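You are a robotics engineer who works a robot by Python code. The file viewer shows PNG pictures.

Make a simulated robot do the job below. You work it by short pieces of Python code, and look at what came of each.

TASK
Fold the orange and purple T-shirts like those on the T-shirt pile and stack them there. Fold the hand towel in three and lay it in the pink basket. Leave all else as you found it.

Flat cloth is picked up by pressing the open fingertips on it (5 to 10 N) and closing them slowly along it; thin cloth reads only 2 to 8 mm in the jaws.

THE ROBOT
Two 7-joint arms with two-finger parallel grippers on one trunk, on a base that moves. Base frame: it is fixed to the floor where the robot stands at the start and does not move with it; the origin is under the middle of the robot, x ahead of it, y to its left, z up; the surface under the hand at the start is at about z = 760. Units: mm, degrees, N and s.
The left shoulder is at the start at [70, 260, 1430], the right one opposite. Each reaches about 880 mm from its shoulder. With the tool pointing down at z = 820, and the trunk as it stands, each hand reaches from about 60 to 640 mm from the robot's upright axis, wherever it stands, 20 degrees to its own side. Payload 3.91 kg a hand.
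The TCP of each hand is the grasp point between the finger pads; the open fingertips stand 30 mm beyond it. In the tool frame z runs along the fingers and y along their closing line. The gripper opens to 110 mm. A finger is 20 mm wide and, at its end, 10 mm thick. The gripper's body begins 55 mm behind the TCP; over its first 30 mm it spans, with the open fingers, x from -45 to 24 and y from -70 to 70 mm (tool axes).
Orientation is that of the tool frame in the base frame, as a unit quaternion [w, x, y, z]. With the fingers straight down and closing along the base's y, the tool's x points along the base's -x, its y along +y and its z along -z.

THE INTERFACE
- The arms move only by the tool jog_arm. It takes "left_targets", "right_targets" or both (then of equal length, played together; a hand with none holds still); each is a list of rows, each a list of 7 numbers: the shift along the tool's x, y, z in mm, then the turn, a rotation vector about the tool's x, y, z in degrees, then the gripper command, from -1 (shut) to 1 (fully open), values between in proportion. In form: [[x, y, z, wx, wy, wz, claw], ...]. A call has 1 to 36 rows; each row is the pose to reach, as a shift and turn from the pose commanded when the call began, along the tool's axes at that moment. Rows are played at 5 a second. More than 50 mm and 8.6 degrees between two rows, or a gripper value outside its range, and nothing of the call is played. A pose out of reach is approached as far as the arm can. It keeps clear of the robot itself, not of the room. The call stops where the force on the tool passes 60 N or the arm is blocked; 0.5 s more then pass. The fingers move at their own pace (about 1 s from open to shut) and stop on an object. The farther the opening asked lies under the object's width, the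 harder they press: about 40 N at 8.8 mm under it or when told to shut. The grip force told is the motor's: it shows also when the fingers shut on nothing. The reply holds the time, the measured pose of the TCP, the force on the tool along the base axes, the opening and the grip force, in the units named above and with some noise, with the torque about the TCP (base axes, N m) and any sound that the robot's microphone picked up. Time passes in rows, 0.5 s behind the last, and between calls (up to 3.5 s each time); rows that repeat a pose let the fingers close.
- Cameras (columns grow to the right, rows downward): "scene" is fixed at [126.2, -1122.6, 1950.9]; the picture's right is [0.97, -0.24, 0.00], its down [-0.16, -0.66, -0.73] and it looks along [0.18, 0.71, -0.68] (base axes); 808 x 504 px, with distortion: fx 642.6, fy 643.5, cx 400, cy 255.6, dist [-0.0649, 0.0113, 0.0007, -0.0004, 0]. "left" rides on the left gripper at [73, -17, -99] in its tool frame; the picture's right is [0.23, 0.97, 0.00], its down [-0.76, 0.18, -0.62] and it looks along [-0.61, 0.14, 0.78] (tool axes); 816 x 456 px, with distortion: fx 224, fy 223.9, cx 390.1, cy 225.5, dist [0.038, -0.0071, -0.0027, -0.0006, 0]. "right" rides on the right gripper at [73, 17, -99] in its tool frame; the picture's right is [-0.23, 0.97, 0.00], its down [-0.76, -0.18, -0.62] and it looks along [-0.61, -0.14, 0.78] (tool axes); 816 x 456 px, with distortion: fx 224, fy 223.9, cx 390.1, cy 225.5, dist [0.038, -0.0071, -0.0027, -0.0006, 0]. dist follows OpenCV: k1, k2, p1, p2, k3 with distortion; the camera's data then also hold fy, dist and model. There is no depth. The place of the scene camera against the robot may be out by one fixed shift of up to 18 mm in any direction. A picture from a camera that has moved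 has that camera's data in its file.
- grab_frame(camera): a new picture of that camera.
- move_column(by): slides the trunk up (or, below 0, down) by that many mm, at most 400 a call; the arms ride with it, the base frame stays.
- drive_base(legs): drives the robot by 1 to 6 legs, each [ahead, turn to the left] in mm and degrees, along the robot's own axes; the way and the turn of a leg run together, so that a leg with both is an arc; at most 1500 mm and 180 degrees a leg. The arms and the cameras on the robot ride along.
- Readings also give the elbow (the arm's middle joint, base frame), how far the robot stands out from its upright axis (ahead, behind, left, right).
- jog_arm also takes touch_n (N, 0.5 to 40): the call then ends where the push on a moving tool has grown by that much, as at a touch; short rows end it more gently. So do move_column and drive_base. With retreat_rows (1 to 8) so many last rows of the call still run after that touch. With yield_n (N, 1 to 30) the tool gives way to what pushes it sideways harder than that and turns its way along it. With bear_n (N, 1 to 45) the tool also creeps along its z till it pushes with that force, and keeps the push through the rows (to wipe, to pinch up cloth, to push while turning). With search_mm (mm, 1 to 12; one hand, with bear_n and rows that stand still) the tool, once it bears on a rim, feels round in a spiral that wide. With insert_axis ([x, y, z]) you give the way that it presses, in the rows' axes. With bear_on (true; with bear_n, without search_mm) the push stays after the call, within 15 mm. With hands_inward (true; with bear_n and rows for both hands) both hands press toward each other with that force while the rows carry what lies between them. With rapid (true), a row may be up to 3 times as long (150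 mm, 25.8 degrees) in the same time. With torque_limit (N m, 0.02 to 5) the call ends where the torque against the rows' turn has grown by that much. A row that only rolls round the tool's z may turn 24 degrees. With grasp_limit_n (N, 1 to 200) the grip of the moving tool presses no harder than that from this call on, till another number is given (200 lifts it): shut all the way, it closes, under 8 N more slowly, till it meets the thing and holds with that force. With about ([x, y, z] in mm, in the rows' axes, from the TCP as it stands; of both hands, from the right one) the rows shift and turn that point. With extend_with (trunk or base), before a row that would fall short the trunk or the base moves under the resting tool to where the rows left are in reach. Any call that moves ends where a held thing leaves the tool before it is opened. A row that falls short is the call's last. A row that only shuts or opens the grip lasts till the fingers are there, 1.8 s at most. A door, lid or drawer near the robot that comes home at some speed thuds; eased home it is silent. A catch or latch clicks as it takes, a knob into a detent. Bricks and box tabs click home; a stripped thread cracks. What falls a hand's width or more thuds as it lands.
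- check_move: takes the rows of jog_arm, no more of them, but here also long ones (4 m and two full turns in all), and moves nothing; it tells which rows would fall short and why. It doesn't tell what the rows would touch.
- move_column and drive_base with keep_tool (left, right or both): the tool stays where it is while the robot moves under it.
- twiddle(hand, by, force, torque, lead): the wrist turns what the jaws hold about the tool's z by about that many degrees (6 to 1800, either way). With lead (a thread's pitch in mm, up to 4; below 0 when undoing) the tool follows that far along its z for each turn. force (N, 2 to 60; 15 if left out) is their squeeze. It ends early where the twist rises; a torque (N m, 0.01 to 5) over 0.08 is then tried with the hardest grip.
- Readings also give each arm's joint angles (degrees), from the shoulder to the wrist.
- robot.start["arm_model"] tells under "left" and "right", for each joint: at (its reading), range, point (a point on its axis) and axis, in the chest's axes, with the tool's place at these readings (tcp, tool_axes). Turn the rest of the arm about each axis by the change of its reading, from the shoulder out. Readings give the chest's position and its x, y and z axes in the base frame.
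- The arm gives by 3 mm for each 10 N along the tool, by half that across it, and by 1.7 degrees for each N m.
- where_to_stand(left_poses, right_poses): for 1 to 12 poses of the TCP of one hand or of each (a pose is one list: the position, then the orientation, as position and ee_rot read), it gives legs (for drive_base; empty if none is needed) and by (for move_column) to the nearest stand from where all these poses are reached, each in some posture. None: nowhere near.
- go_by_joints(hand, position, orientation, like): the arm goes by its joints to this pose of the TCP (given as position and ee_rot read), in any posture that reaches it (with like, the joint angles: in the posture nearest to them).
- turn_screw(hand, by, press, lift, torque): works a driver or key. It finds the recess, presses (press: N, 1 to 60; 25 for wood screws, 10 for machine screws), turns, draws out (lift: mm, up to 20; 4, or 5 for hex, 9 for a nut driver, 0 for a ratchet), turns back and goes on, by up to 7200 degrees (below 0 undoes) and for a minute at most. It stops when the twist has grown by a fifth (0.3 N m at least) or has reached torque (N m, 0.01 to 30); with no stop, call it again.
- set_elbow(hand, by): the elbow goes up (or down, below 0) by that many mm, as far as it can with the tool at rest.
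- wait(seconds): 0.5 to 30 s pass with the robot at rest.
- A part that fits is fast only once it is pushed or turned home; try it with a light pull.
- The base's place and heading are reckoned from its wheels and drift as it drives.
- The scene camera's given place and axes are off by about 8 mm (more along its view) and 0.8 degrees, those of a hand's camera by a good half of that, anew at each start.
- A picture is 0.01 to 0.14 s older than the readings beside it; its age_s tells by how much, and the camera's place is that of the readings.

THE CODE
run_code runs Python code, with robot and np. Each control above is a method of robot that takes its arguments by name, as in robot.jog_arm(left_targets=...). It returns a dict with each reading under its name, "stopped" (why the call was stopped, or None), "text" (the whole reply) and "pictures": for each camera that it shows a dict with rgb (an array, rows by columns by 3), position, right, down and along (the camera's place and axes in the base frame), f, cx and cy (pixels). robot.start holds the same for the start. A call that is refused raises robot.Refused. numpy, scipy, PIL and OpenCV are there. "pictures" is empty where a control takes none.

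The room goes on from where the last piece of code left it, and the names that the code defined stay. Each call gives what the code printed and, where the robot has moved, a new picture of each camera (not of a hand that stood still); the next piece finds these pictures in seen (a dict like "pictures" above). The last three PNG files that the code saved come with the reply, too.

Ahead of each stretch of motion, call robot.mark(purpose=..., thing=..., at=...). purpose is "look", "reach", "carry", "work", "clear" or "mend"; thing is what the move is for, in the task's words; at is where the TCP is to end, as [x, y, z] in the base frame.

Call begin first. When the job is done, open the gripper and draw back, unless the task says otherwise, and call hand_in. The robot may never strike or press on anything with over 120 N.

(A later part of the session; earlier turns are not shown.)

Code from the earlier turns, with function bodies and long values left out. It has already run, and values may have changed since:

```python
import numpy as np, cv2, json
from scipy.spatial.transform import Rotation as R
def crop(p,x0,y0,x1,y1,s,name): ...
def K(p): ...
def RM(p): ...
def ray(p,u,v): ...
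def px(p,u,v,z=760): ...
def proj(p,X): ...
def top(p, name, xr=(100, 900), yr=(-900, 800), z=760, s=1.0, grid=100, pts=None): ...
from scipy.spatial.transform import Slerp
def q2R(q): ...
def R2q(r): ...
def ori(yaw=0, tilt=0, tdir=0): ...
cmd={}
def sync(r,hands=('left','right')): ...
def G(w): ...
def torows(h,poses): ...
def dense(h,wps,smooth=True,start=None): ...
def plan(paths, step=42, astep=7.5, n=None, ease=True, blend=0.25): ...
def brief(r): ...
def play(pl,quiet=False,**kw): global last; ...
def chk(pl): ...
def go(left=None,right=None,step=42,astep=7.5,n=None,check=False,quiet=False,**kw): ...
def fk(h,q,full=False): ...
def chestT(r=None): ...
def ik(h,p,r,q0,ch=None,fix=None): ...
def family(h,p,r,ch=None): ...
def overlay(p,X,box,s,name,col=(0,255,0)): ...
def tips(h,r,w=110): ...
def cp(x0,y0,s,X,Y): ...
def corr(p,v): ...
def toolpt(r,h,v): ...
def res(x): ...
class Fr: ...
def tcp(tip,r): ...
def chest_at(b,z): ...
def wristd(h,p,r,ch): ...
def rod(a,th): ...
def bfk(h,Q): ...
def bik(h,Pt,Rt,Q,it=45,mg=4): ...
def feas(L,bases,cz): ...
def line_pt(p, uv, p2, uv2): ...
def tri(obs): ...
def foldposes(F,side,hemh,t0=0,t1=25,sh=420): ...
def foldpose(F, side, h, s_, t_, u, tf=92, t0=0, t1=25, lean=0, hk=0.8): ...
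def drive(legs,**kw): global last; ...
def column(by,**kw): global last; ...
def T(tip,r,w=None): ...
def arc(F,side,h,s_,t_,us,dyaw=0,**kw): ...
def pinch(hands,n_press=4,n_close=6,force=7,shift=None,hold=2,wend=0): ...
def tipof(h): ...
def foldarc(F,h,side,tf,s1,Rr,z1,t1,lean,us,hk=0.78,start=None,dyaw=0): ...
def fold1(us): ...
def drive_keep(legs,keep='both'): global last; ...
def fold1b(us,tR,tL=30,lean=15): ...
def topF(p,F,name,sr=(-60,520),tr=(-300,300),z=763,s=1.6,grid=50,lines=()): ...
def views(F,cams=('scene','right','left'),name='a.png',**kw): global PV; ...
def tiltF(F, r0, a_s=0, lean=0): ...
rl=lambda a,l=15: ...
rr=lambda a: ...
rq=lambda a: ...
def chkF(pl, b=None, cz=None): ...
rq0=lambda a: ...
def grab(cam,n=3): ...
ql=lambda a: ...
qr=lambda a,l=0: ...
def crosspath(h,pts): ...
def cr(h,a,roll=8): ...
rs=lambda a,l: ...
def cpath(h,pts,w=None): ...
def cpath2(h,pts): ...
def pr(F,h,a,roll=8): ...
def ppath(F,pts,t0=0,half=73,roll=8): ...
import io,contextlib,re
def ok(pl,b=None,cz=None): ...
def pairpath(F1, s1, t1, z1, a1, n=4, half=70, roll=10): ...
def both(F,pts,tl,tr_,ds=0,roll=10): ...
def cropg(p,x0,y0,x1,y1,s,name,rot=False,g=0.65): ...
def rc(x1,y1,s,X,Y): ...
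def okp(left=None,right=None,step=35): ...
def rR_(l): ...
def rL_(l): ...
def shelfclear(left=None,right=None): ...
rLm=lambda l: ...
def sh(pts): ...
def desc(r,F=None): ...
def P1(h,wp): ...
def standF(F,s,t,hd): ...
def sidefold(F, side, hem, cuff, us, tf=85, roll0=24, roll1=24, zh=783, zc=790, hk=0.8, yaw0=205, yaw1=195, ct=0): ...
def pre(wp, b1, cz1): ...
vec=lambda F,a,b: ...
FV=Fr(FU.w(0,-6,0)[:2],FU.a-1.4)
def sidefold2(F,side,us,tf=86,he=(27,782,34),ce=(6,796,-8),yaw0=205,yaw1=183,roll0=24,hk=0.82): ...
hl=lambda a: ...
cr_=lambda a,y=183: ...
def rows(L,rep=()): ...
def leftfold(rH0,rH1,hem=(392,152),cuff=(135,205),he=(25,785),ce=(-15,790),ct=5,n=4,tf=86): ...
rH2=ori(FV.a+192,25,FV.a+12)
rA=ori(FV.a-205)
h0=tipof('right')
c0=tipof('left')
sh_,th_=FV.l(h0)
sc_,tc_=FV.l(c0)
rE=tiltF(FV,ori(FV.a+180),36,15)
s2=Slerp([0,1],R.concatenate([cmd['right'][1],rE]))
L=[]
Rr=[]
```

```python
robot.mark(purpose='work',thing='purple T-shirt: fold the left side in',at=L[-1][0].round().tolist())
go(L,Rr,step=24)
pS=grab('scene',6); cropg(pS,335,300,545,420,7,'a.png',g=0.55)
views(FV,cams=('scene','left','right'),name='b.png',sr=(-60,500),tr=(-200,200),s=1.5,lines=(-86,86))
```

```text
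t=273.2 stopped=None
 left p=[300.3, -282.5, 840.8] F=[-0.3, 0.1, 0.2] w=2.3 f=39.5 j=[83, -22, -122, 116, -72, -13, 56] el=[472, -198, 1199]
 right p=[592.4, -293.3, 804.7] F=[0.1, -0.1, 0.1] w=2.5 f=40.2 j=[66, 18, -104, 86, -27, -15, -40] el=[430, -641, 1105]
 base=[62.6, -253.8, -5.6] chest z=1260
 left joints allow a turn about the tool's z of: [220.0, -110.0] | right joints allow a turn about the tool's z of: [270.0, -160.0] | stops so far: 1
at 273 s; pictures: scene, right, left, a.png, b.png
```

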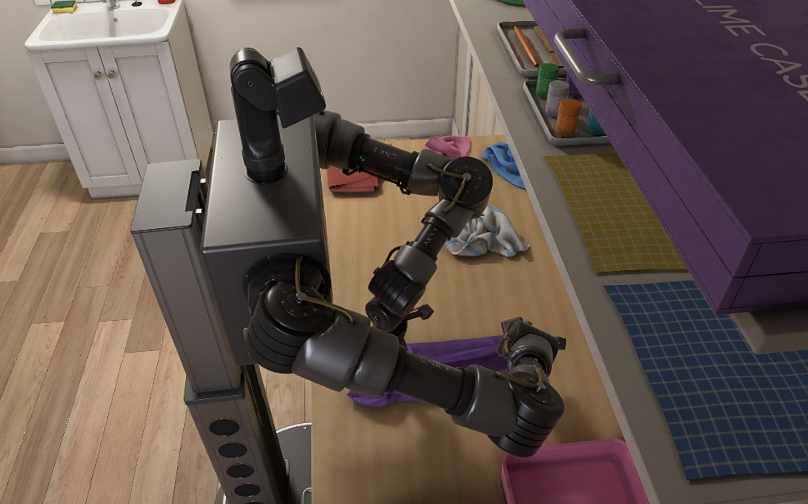

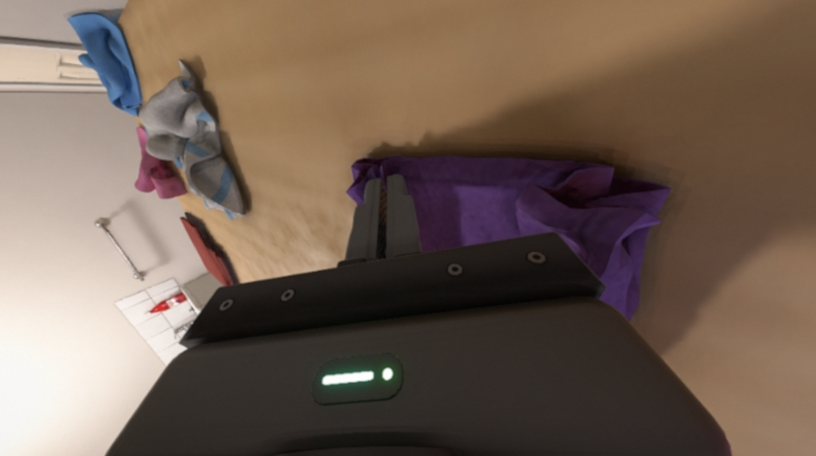

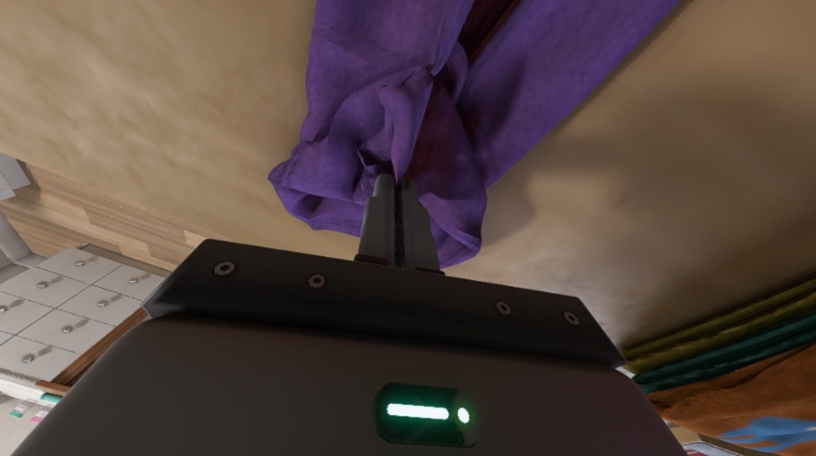

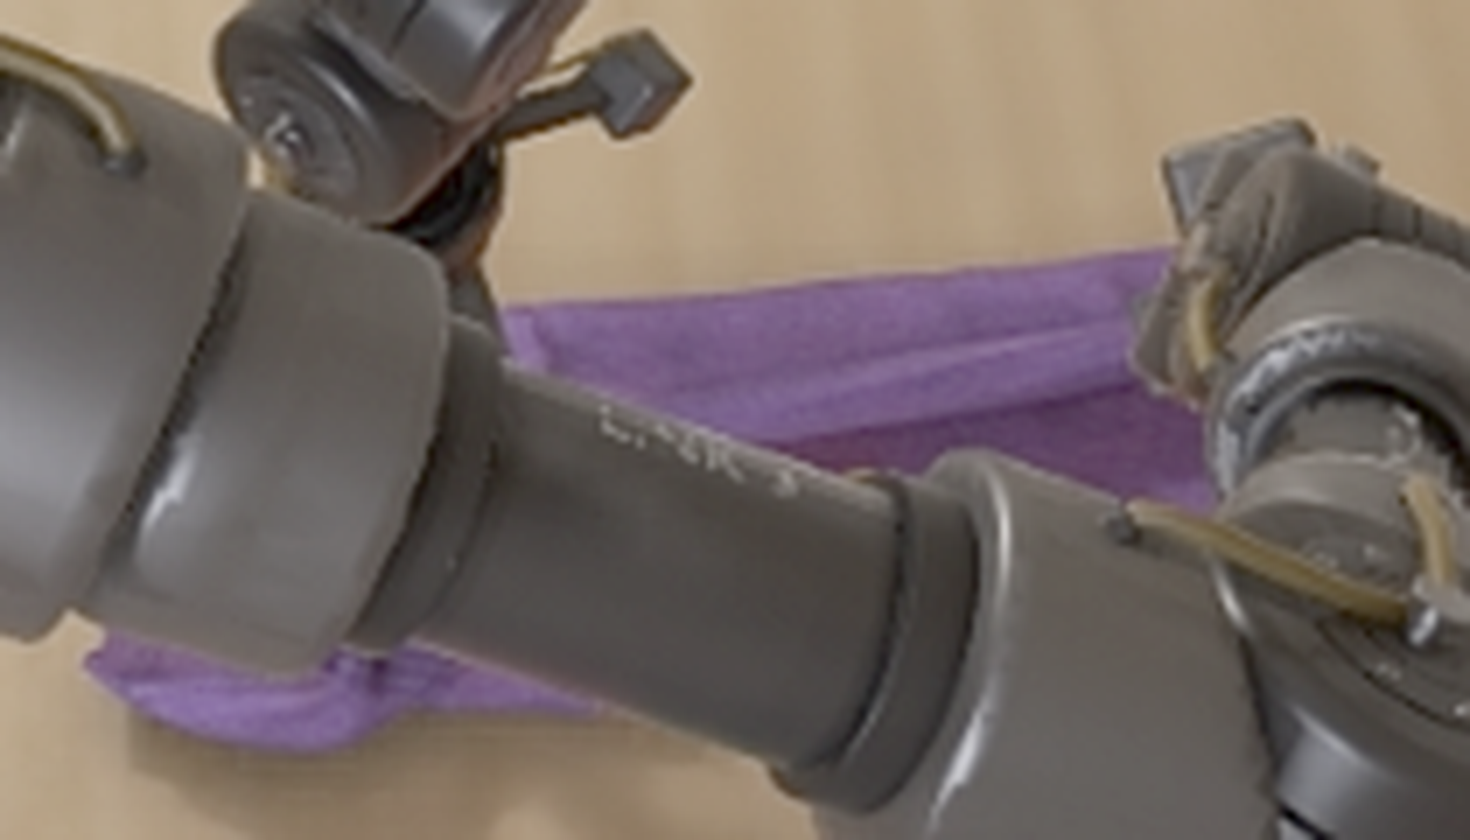

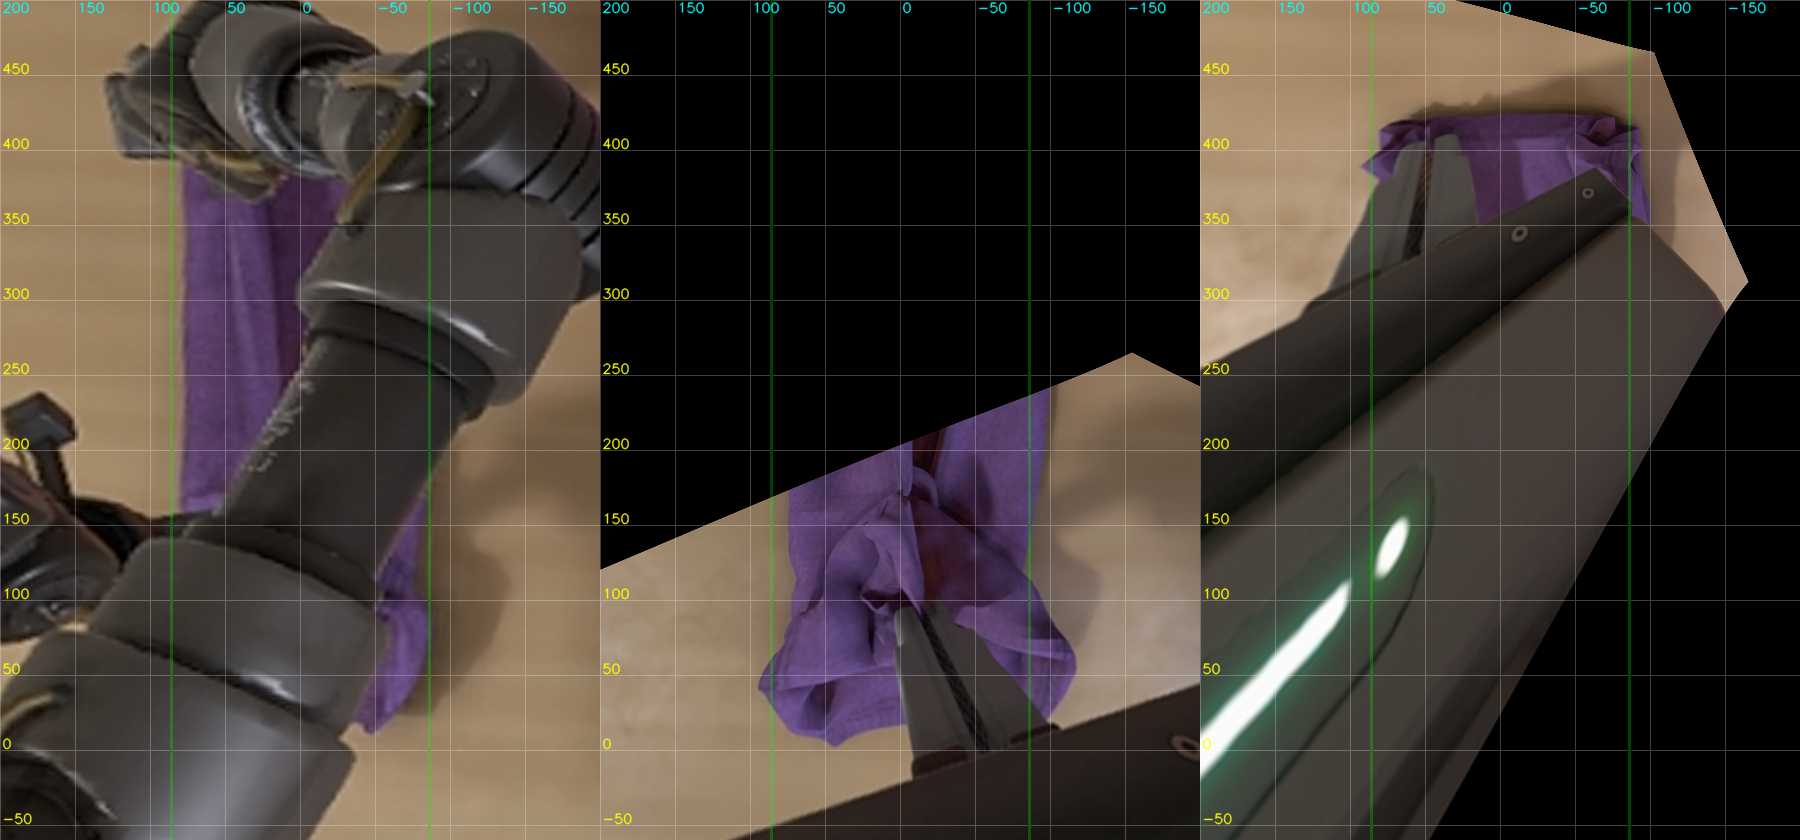

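```python
ca=lambda a,y=-170: tiltF(FV,ori(FV.a+y),a,0)
hr=lambda a,l=15: tiltF(FV,ori(FV.a+180),a,l)
L=[T(FV.w(109,-8,802),ca(7),0),T(FV.w(110,-8,795),ca(6),0),T(FV.w(110,-8,794),ca(5),14),T(FV.w(110,-8,794),ca(4),14),T(FV.w(110,-9,794),ca(3),14),T(FV.w(112,-18,795),ca(1),14),T(FV.w(114,-28,797),ca(-2),14),T(FV.w(116,-38,801),ca(-5),14),T(FV.w(118,-42,820),ca(-7),14),T(FV.w(118,-36,850),ca(-7),14)]
Rr=[T(FV.w(407,31,782),hr(36),0),T(FV.w(407,29,779),hr(36),0),T(FV.w(407,28,779),hr(35),12),T(FV.w(407,28,779),hr(33),12),T(FV.w(407,26,779),hr(30),12),T(FV.w(407,16,779),hr(26),12),T(FV.w(407,5,779),hr(22),12),T(FV.w(406,-6,782),hr(18),12),T(FV.w(403,-18,800),hr(14),12),T(FV.w(395,-35,835),hr(10),12)]
with contextlib.redirect_stdout(io.StringIO()): r=chk({'left':L,'right':Rr})
print(r['text'][:300])
```

```text
every row is in reach
at 273 s; pictures: scene
```

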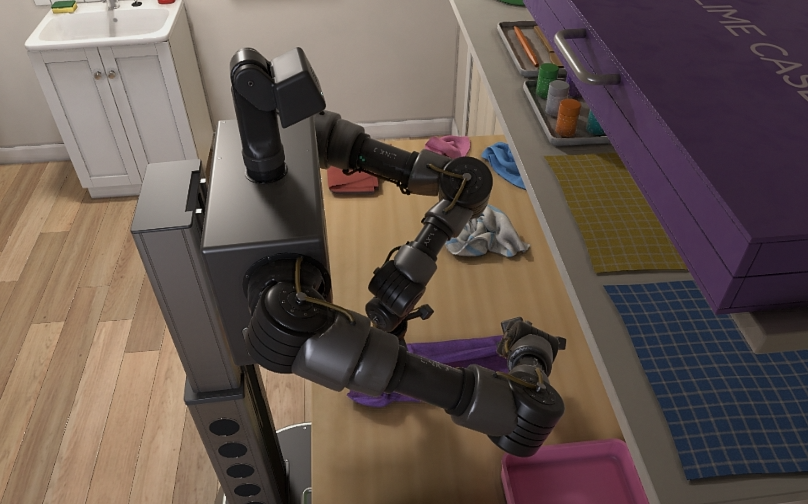

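```python
robot.mark(purpose='work',thing='purple T-shirt: lay the left flap flat',at=L[-1][0].round().tolist())
play({'left':L,'right':Rr})
pS=grab('scene',6)
views(FV,cams=('scene','left','right'),name='b.png',sr=(-60,500),tr=(-200,200),s=1.5,lines=(-86,86))
cropg(PV['left'],150,0,600,280,3,'a.png',g=0.5)
```

```text
t=275.8 stopped=None
 left p=[305.4, -303.2, 879.1] F=[-0.1, 1.0, 0.1] w=13.5 f=0.1 j=[84, -14, -114, 125, -70, -22, 53] el=[501, -148, 1206]
 right p=[574.0, -345.5, 864.4] F=[-0.1, -0.4, -0.8] w=11.5 f=0.2 j=[80, 12, -105, 96, -62, -25, -10] el=[469, -605, 1189]
 base=[62.6, -253.8, -5.6] chest z=1260
 left joints allow a turn about the tool's z of: [220.0, -120.0] | right joints allow a turn about the tool's z of: [190.0, -180.0] | stops so far: 1
at 276 s; pictures: scene, right, left, b.png, a.png
```

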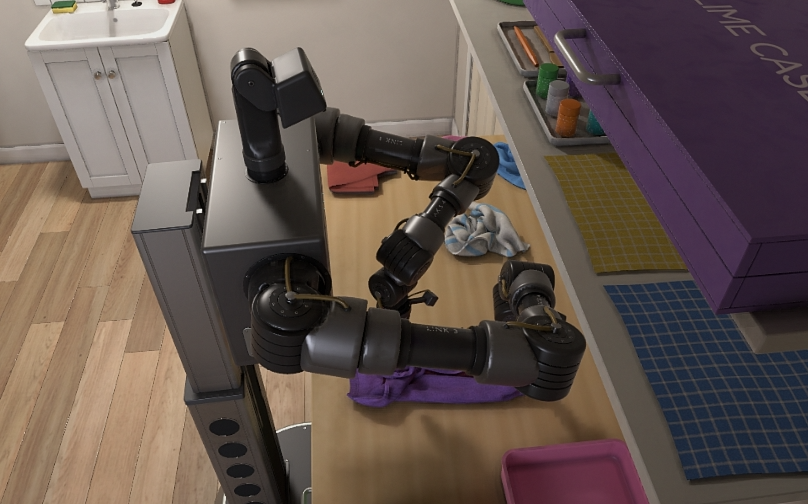

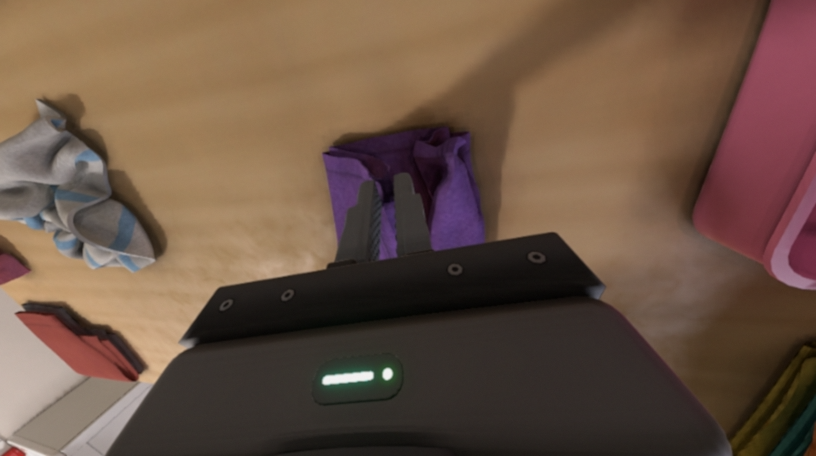

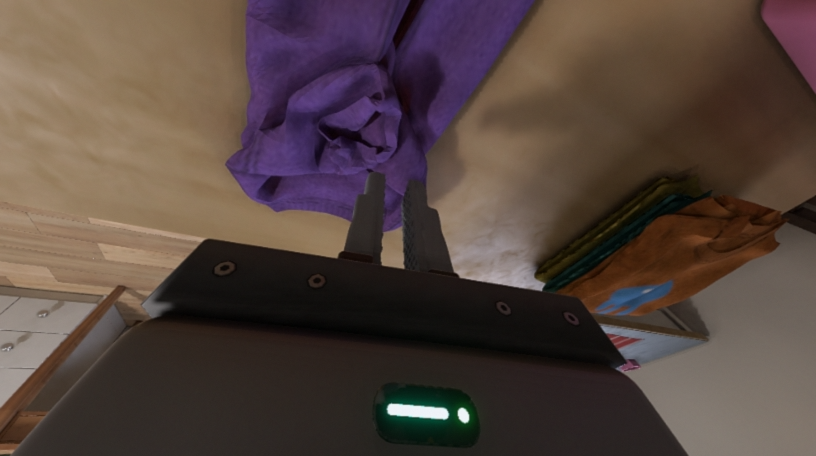

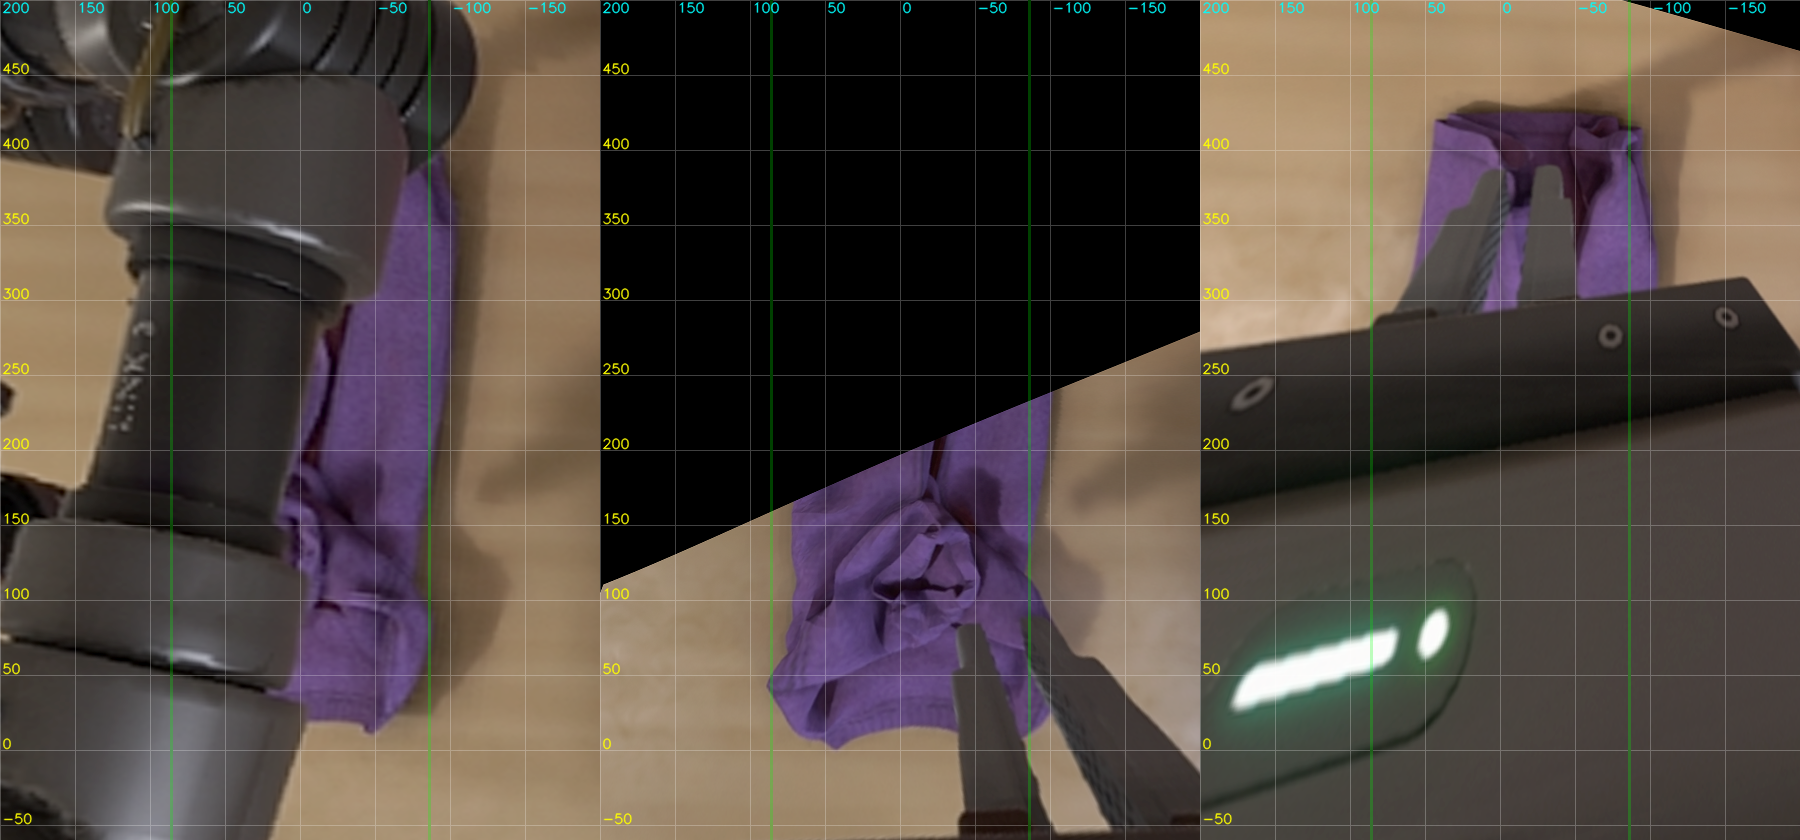

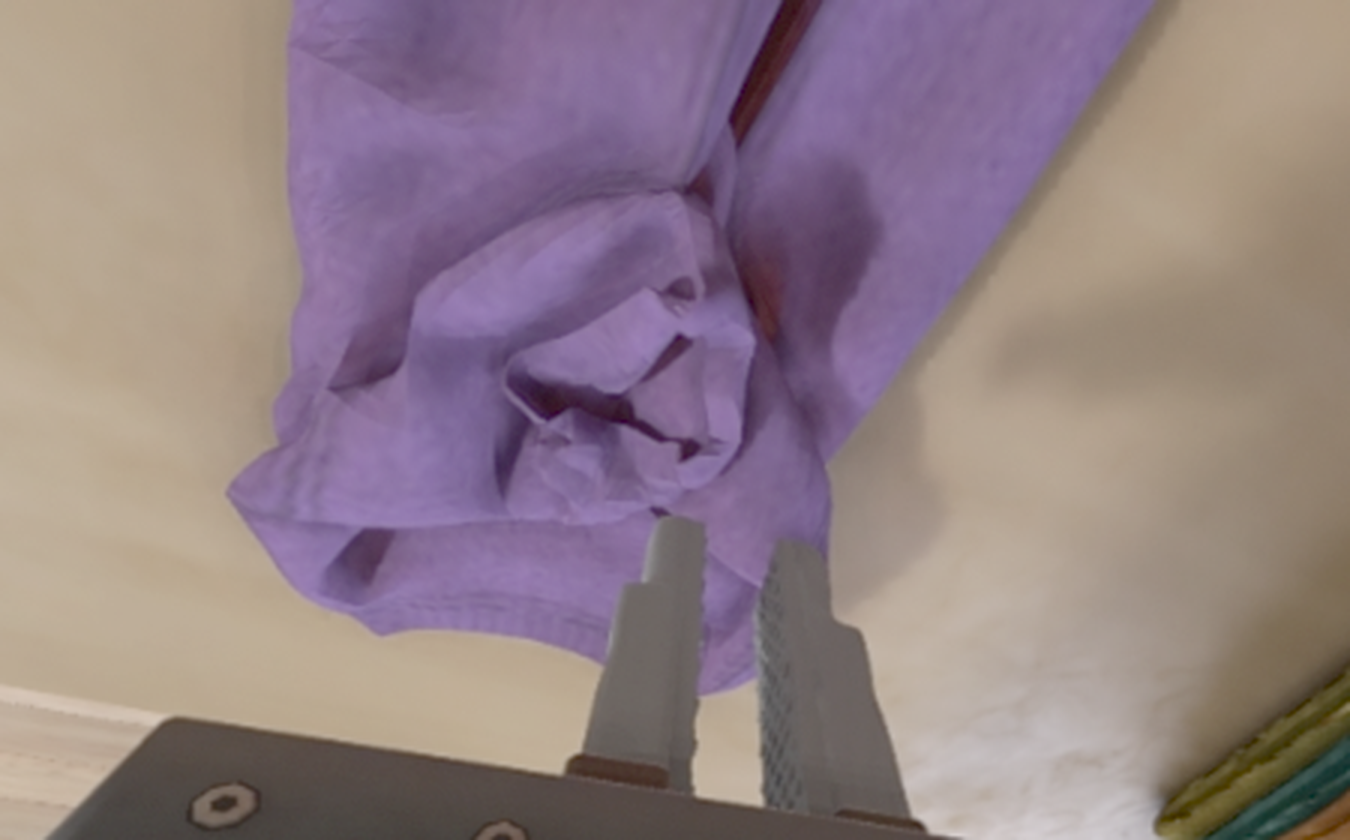

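```python
pR=grab('right',8); cropg(pR,310,110,500,270,7,'a.png',g=0.5)
```

```text
at 276 s; pictures: a.png
```

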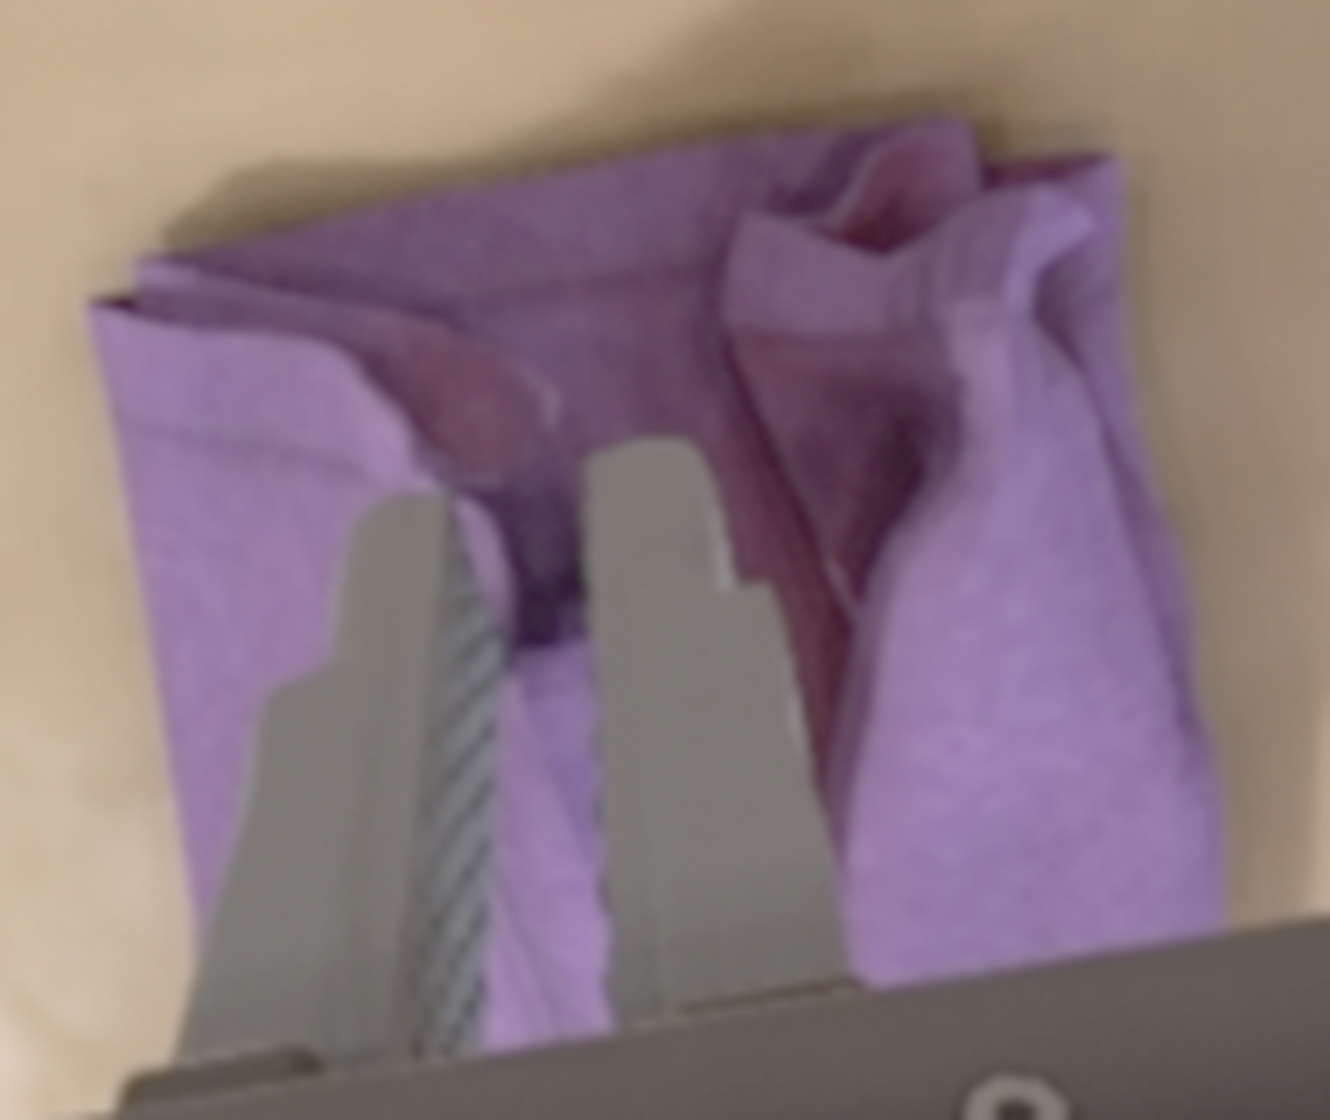

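```python
p,r,g=cmd['right']
robot.mark(purpose='mend',thing='purple T-shirt: left hem corner',at=FV.w(405,80,855).round().tolist())
play({'right':[(p,r,-1)]})
```

```text
t=281.2 stopped=None
 left p=[305.8, -303.4, 878.6] F=[0.3, -0.6, -0.2] w=13.5 f=0.1 j=[84, -14, -114, 124, -70, -22, 53] el=[501, -148, 1206]
 right p=[574.5, -345.3, 864.4] F=[-0.3, 0.8, 0.0] w=2.9 f=6.8 j=[80, 12, -105, 96, -62, -25, -10] el=[469, -606, 1188]
 base=[62.6, -253.8, -5.6] chest z=1260
 right joints allow a turn about the tool's z of: [190.0, -180.0] | stops so far: 1
at 281 s; pictures: scene, right
```

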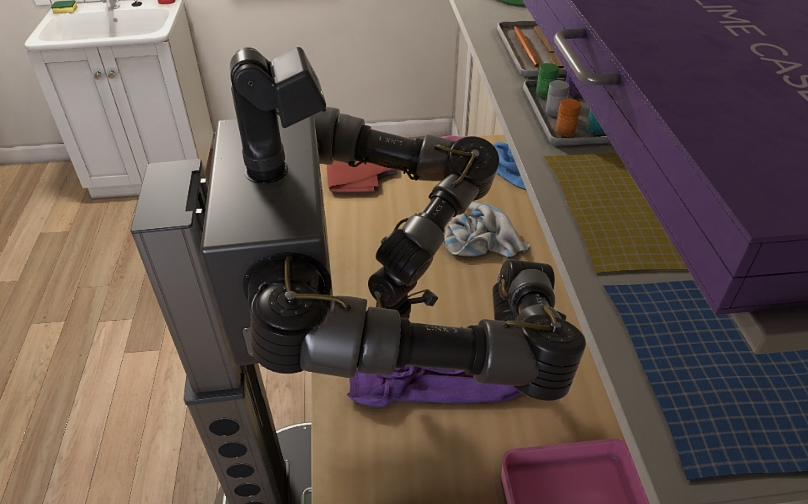

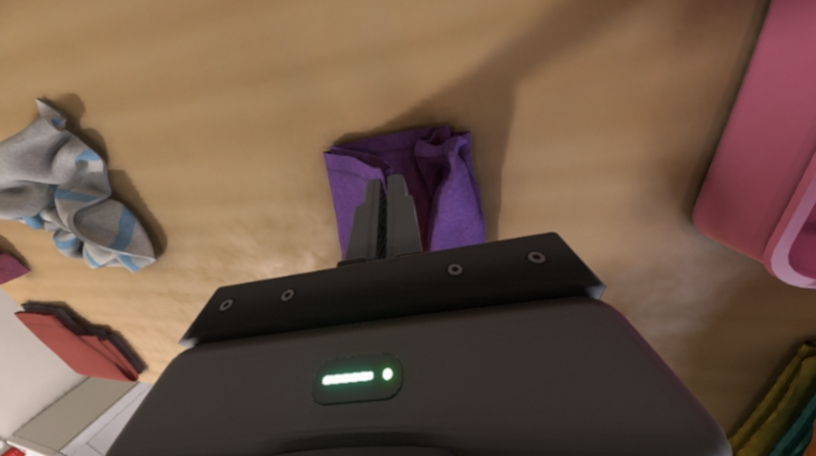

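```python
Rr=[T(FV.w(400,0,849),hr(10),0),T(FV.w(404,43,851),hr(6),0),T(FV.w(406,77,826),hr(2),0),T(FV.w(406,92,812),hr(0),0)]
L=[T(FV.w(120,-5,858),ca(-4),10),T(FV.w(120,30,858),ca(0),6),T(FV.w(120,60,850),ca(4),4),T(FV.w(120,75,845),ca(6),4)]
print(okp(L,Rr))
go(L,Rr,step=26)
views(FV,cams=('scene','left','right'),name='b.png',sr=(-60,500),tr=(-200,200),s=1.5,lines=(-86,86))
cropg(PV['left'],300,0,750,280,3,'a.png',g=0.5); cropg(PV['right'],310,90,680,300,4,'c.png',g=0.5)
```

```text
ok
t=283.2 stopped=None
 left p=[324.4, -201.3, 872.9] F=[0.4, 0.5, -0.4] w=4.0 f=0.0 j=[89, -11, -123, 133, -70, -18, 58] el=[512, -133, 1232]
 right p=[601.9, -218.2, 840.2] F=[0.1, -0.3, 0.5] w=2.9 f=6.3 j=[78, -16, -108, 60, -69, -17, -11] el=[464, -416, 1174]
 base=[62.6, -253.8, -5.6] chest z=1259
 left joints allow a turn about the tool's z of: [230.0, -110.0] | right joints allow a turn about the tool's z of: [220.0, -180.0] | stops so far: 1
at 284 s; pictures: scene, right, left, b.png, a.png, c.png
```

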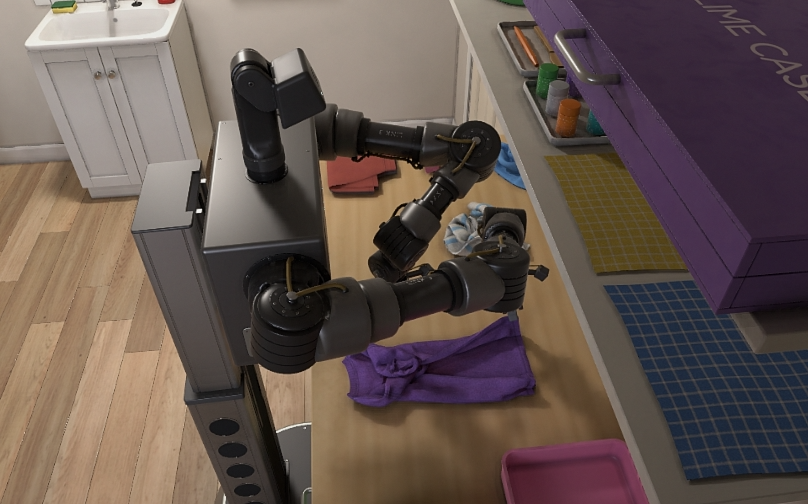

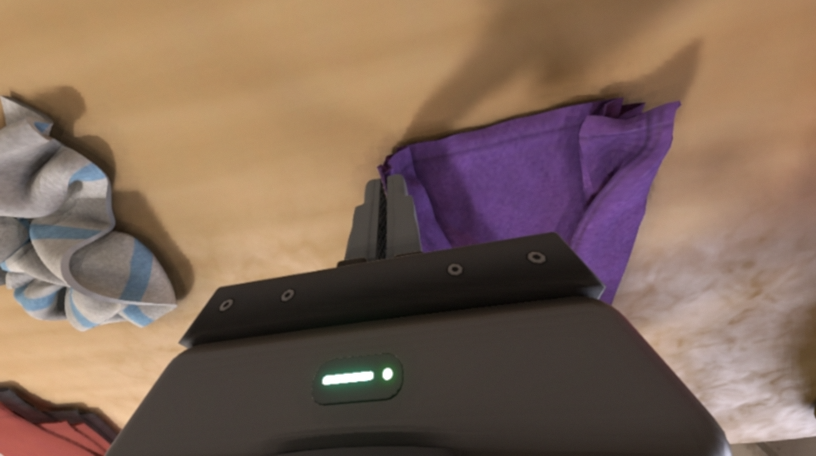

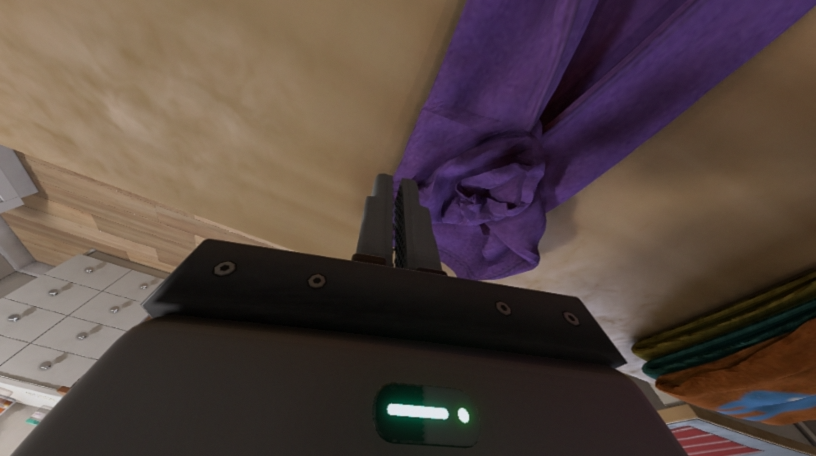

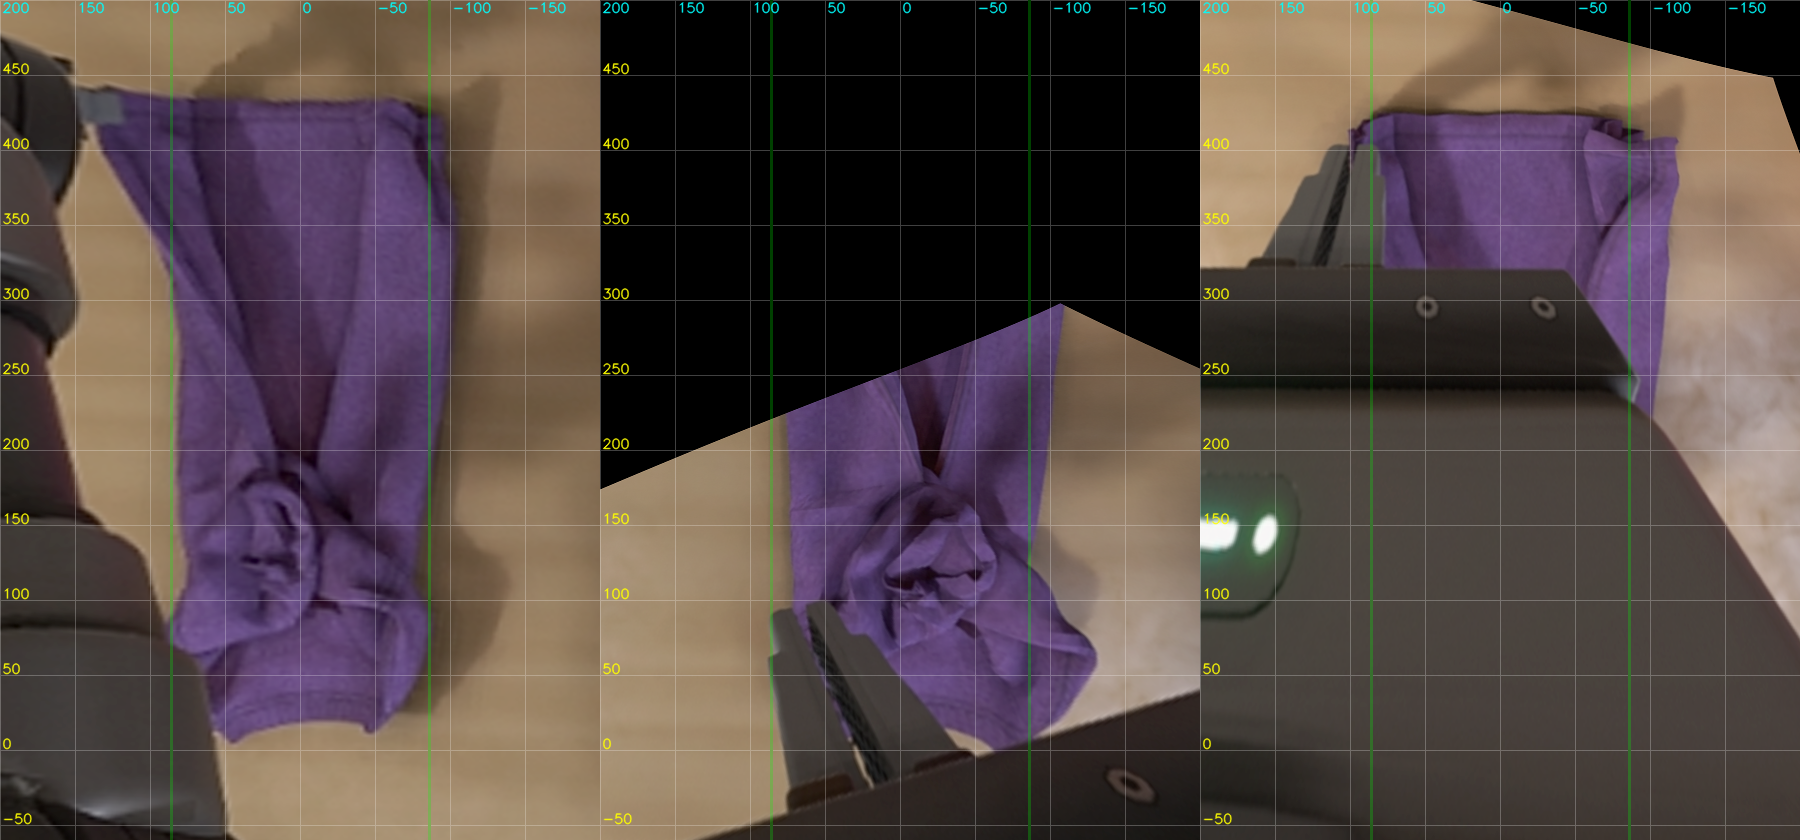

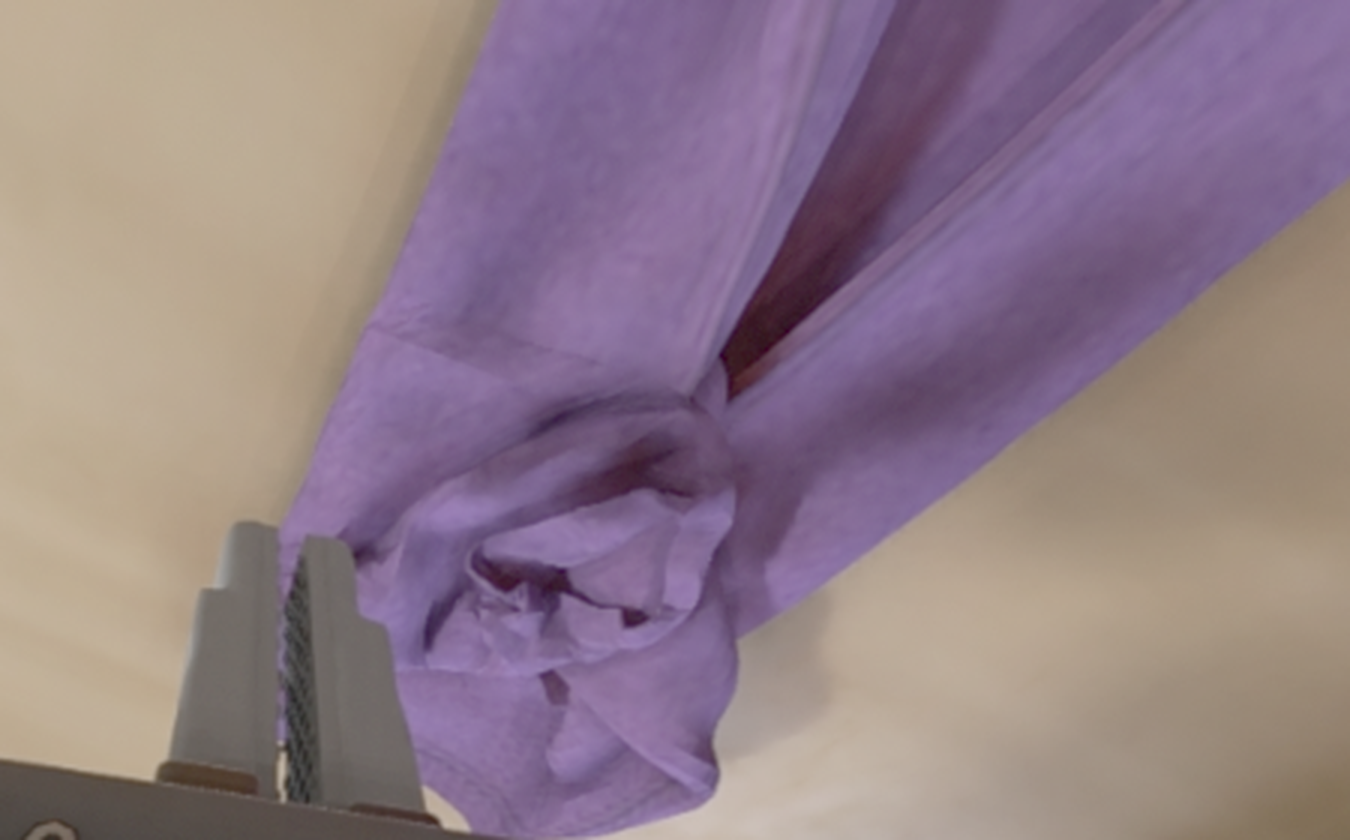

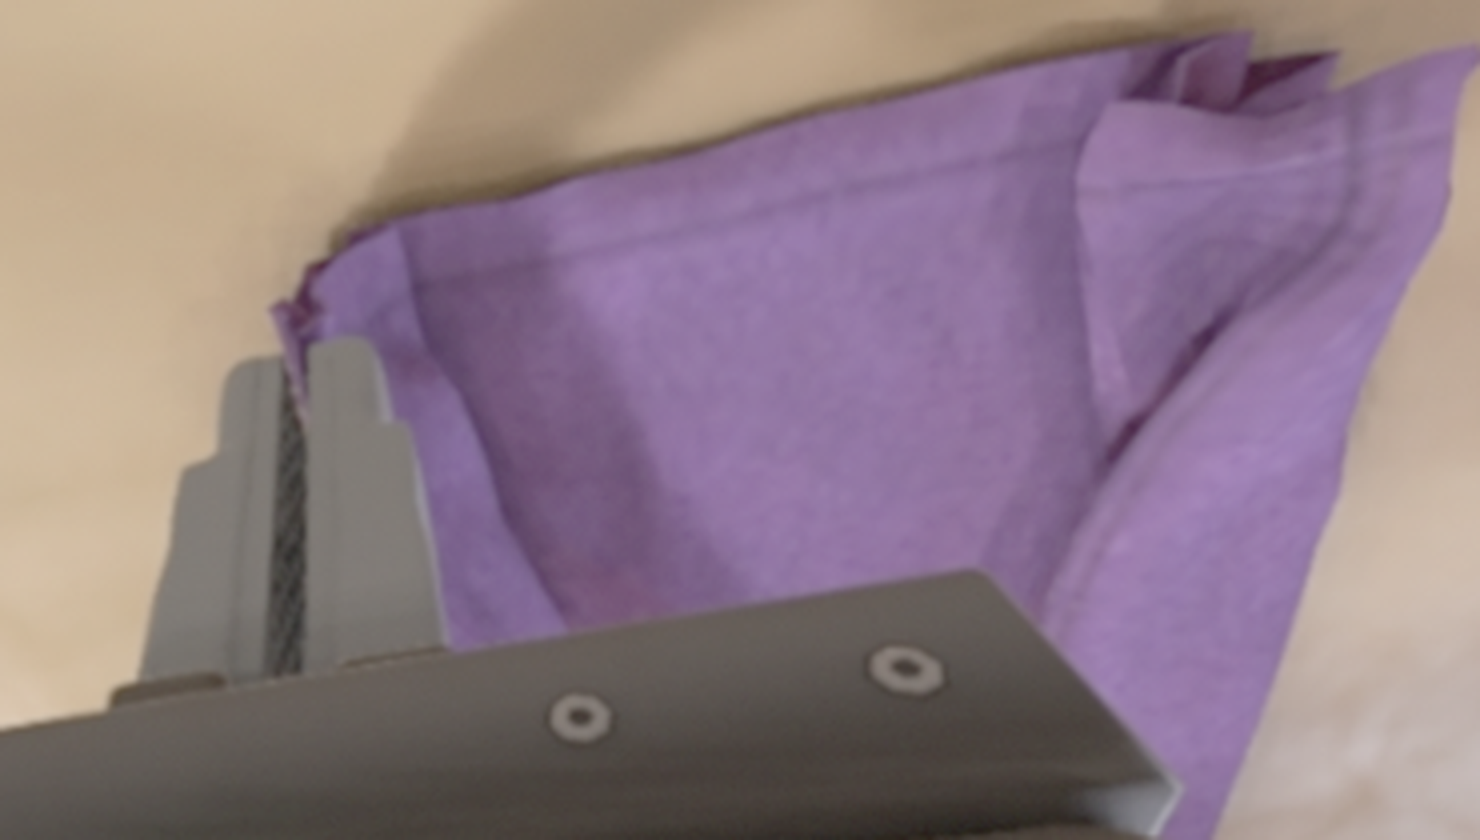

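```python
Rr=[T(FV.w(406,82,819),hr(7),0),T(FV.w(406,68,818),hr(14),0),T(FV.w(406,53,809),hr(21),0),T(FV.w(406,41,796),hr(24),0),T(FV.w(406,33,785),hr(22),0),
    T(FV.w(406,30,783),hr(15),30),T(FV.w(406,29,782),hr(8),30),T(FV.w(406,28,781),hr(3),30),T(FV.w(406,27,781),hr(0),30),T(FV.w(406,16,781),hr(0),30),T(FV.w(406,4,781),hr(0),30),T(FV.w(406,-8,783),hr(0),30),T(FV.w(405,-16,800),hr(0),30),T(FV.w(403,-25,830),hr(0),30)]
with contextlib.redirect_stdout(io.StringIO()): r=chk({'right':Rr})
print(r['text'][:200])
robot.mark(purpose='work',thing='purple T-shirt: lay the left flap flat',at=Rr[-1][0].round().tolist())
play({'right':Rr})
views(FV,cams=('scene','right'),name='b.png',sr=(-60,500),tr=(-200,200),s=1.5,lines=(-86,86))
cropg(PV['right'],250,90,560,280,4,'c.png',g=0.5)
```

```text
every row is in reach
t=286.8 stopped=None
 left p=[323.7, -199.5, 873.6] F=[-1.0, -0.1, 1.0] w=4.0 f=0.2 j=[88, -11, -123, 132, -70, -18, 58] el=[509, -129, 1232]
 right p=[584.0, -332.1, 856.8] F=[-0.6, -0.1, 0.6] w=29.9 f=0.0 j=[80, 3, -106, 86, -71, -23, -5] el=[480, -542, 1191]
 base=[62.6, -253.8, -5.6] chest z=1260
 right joints allow a turn about the tool's z of: [180.0, -180.0] | stops so far: 1
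at 287 s; pictures: scene, right, b.png, c.png
```

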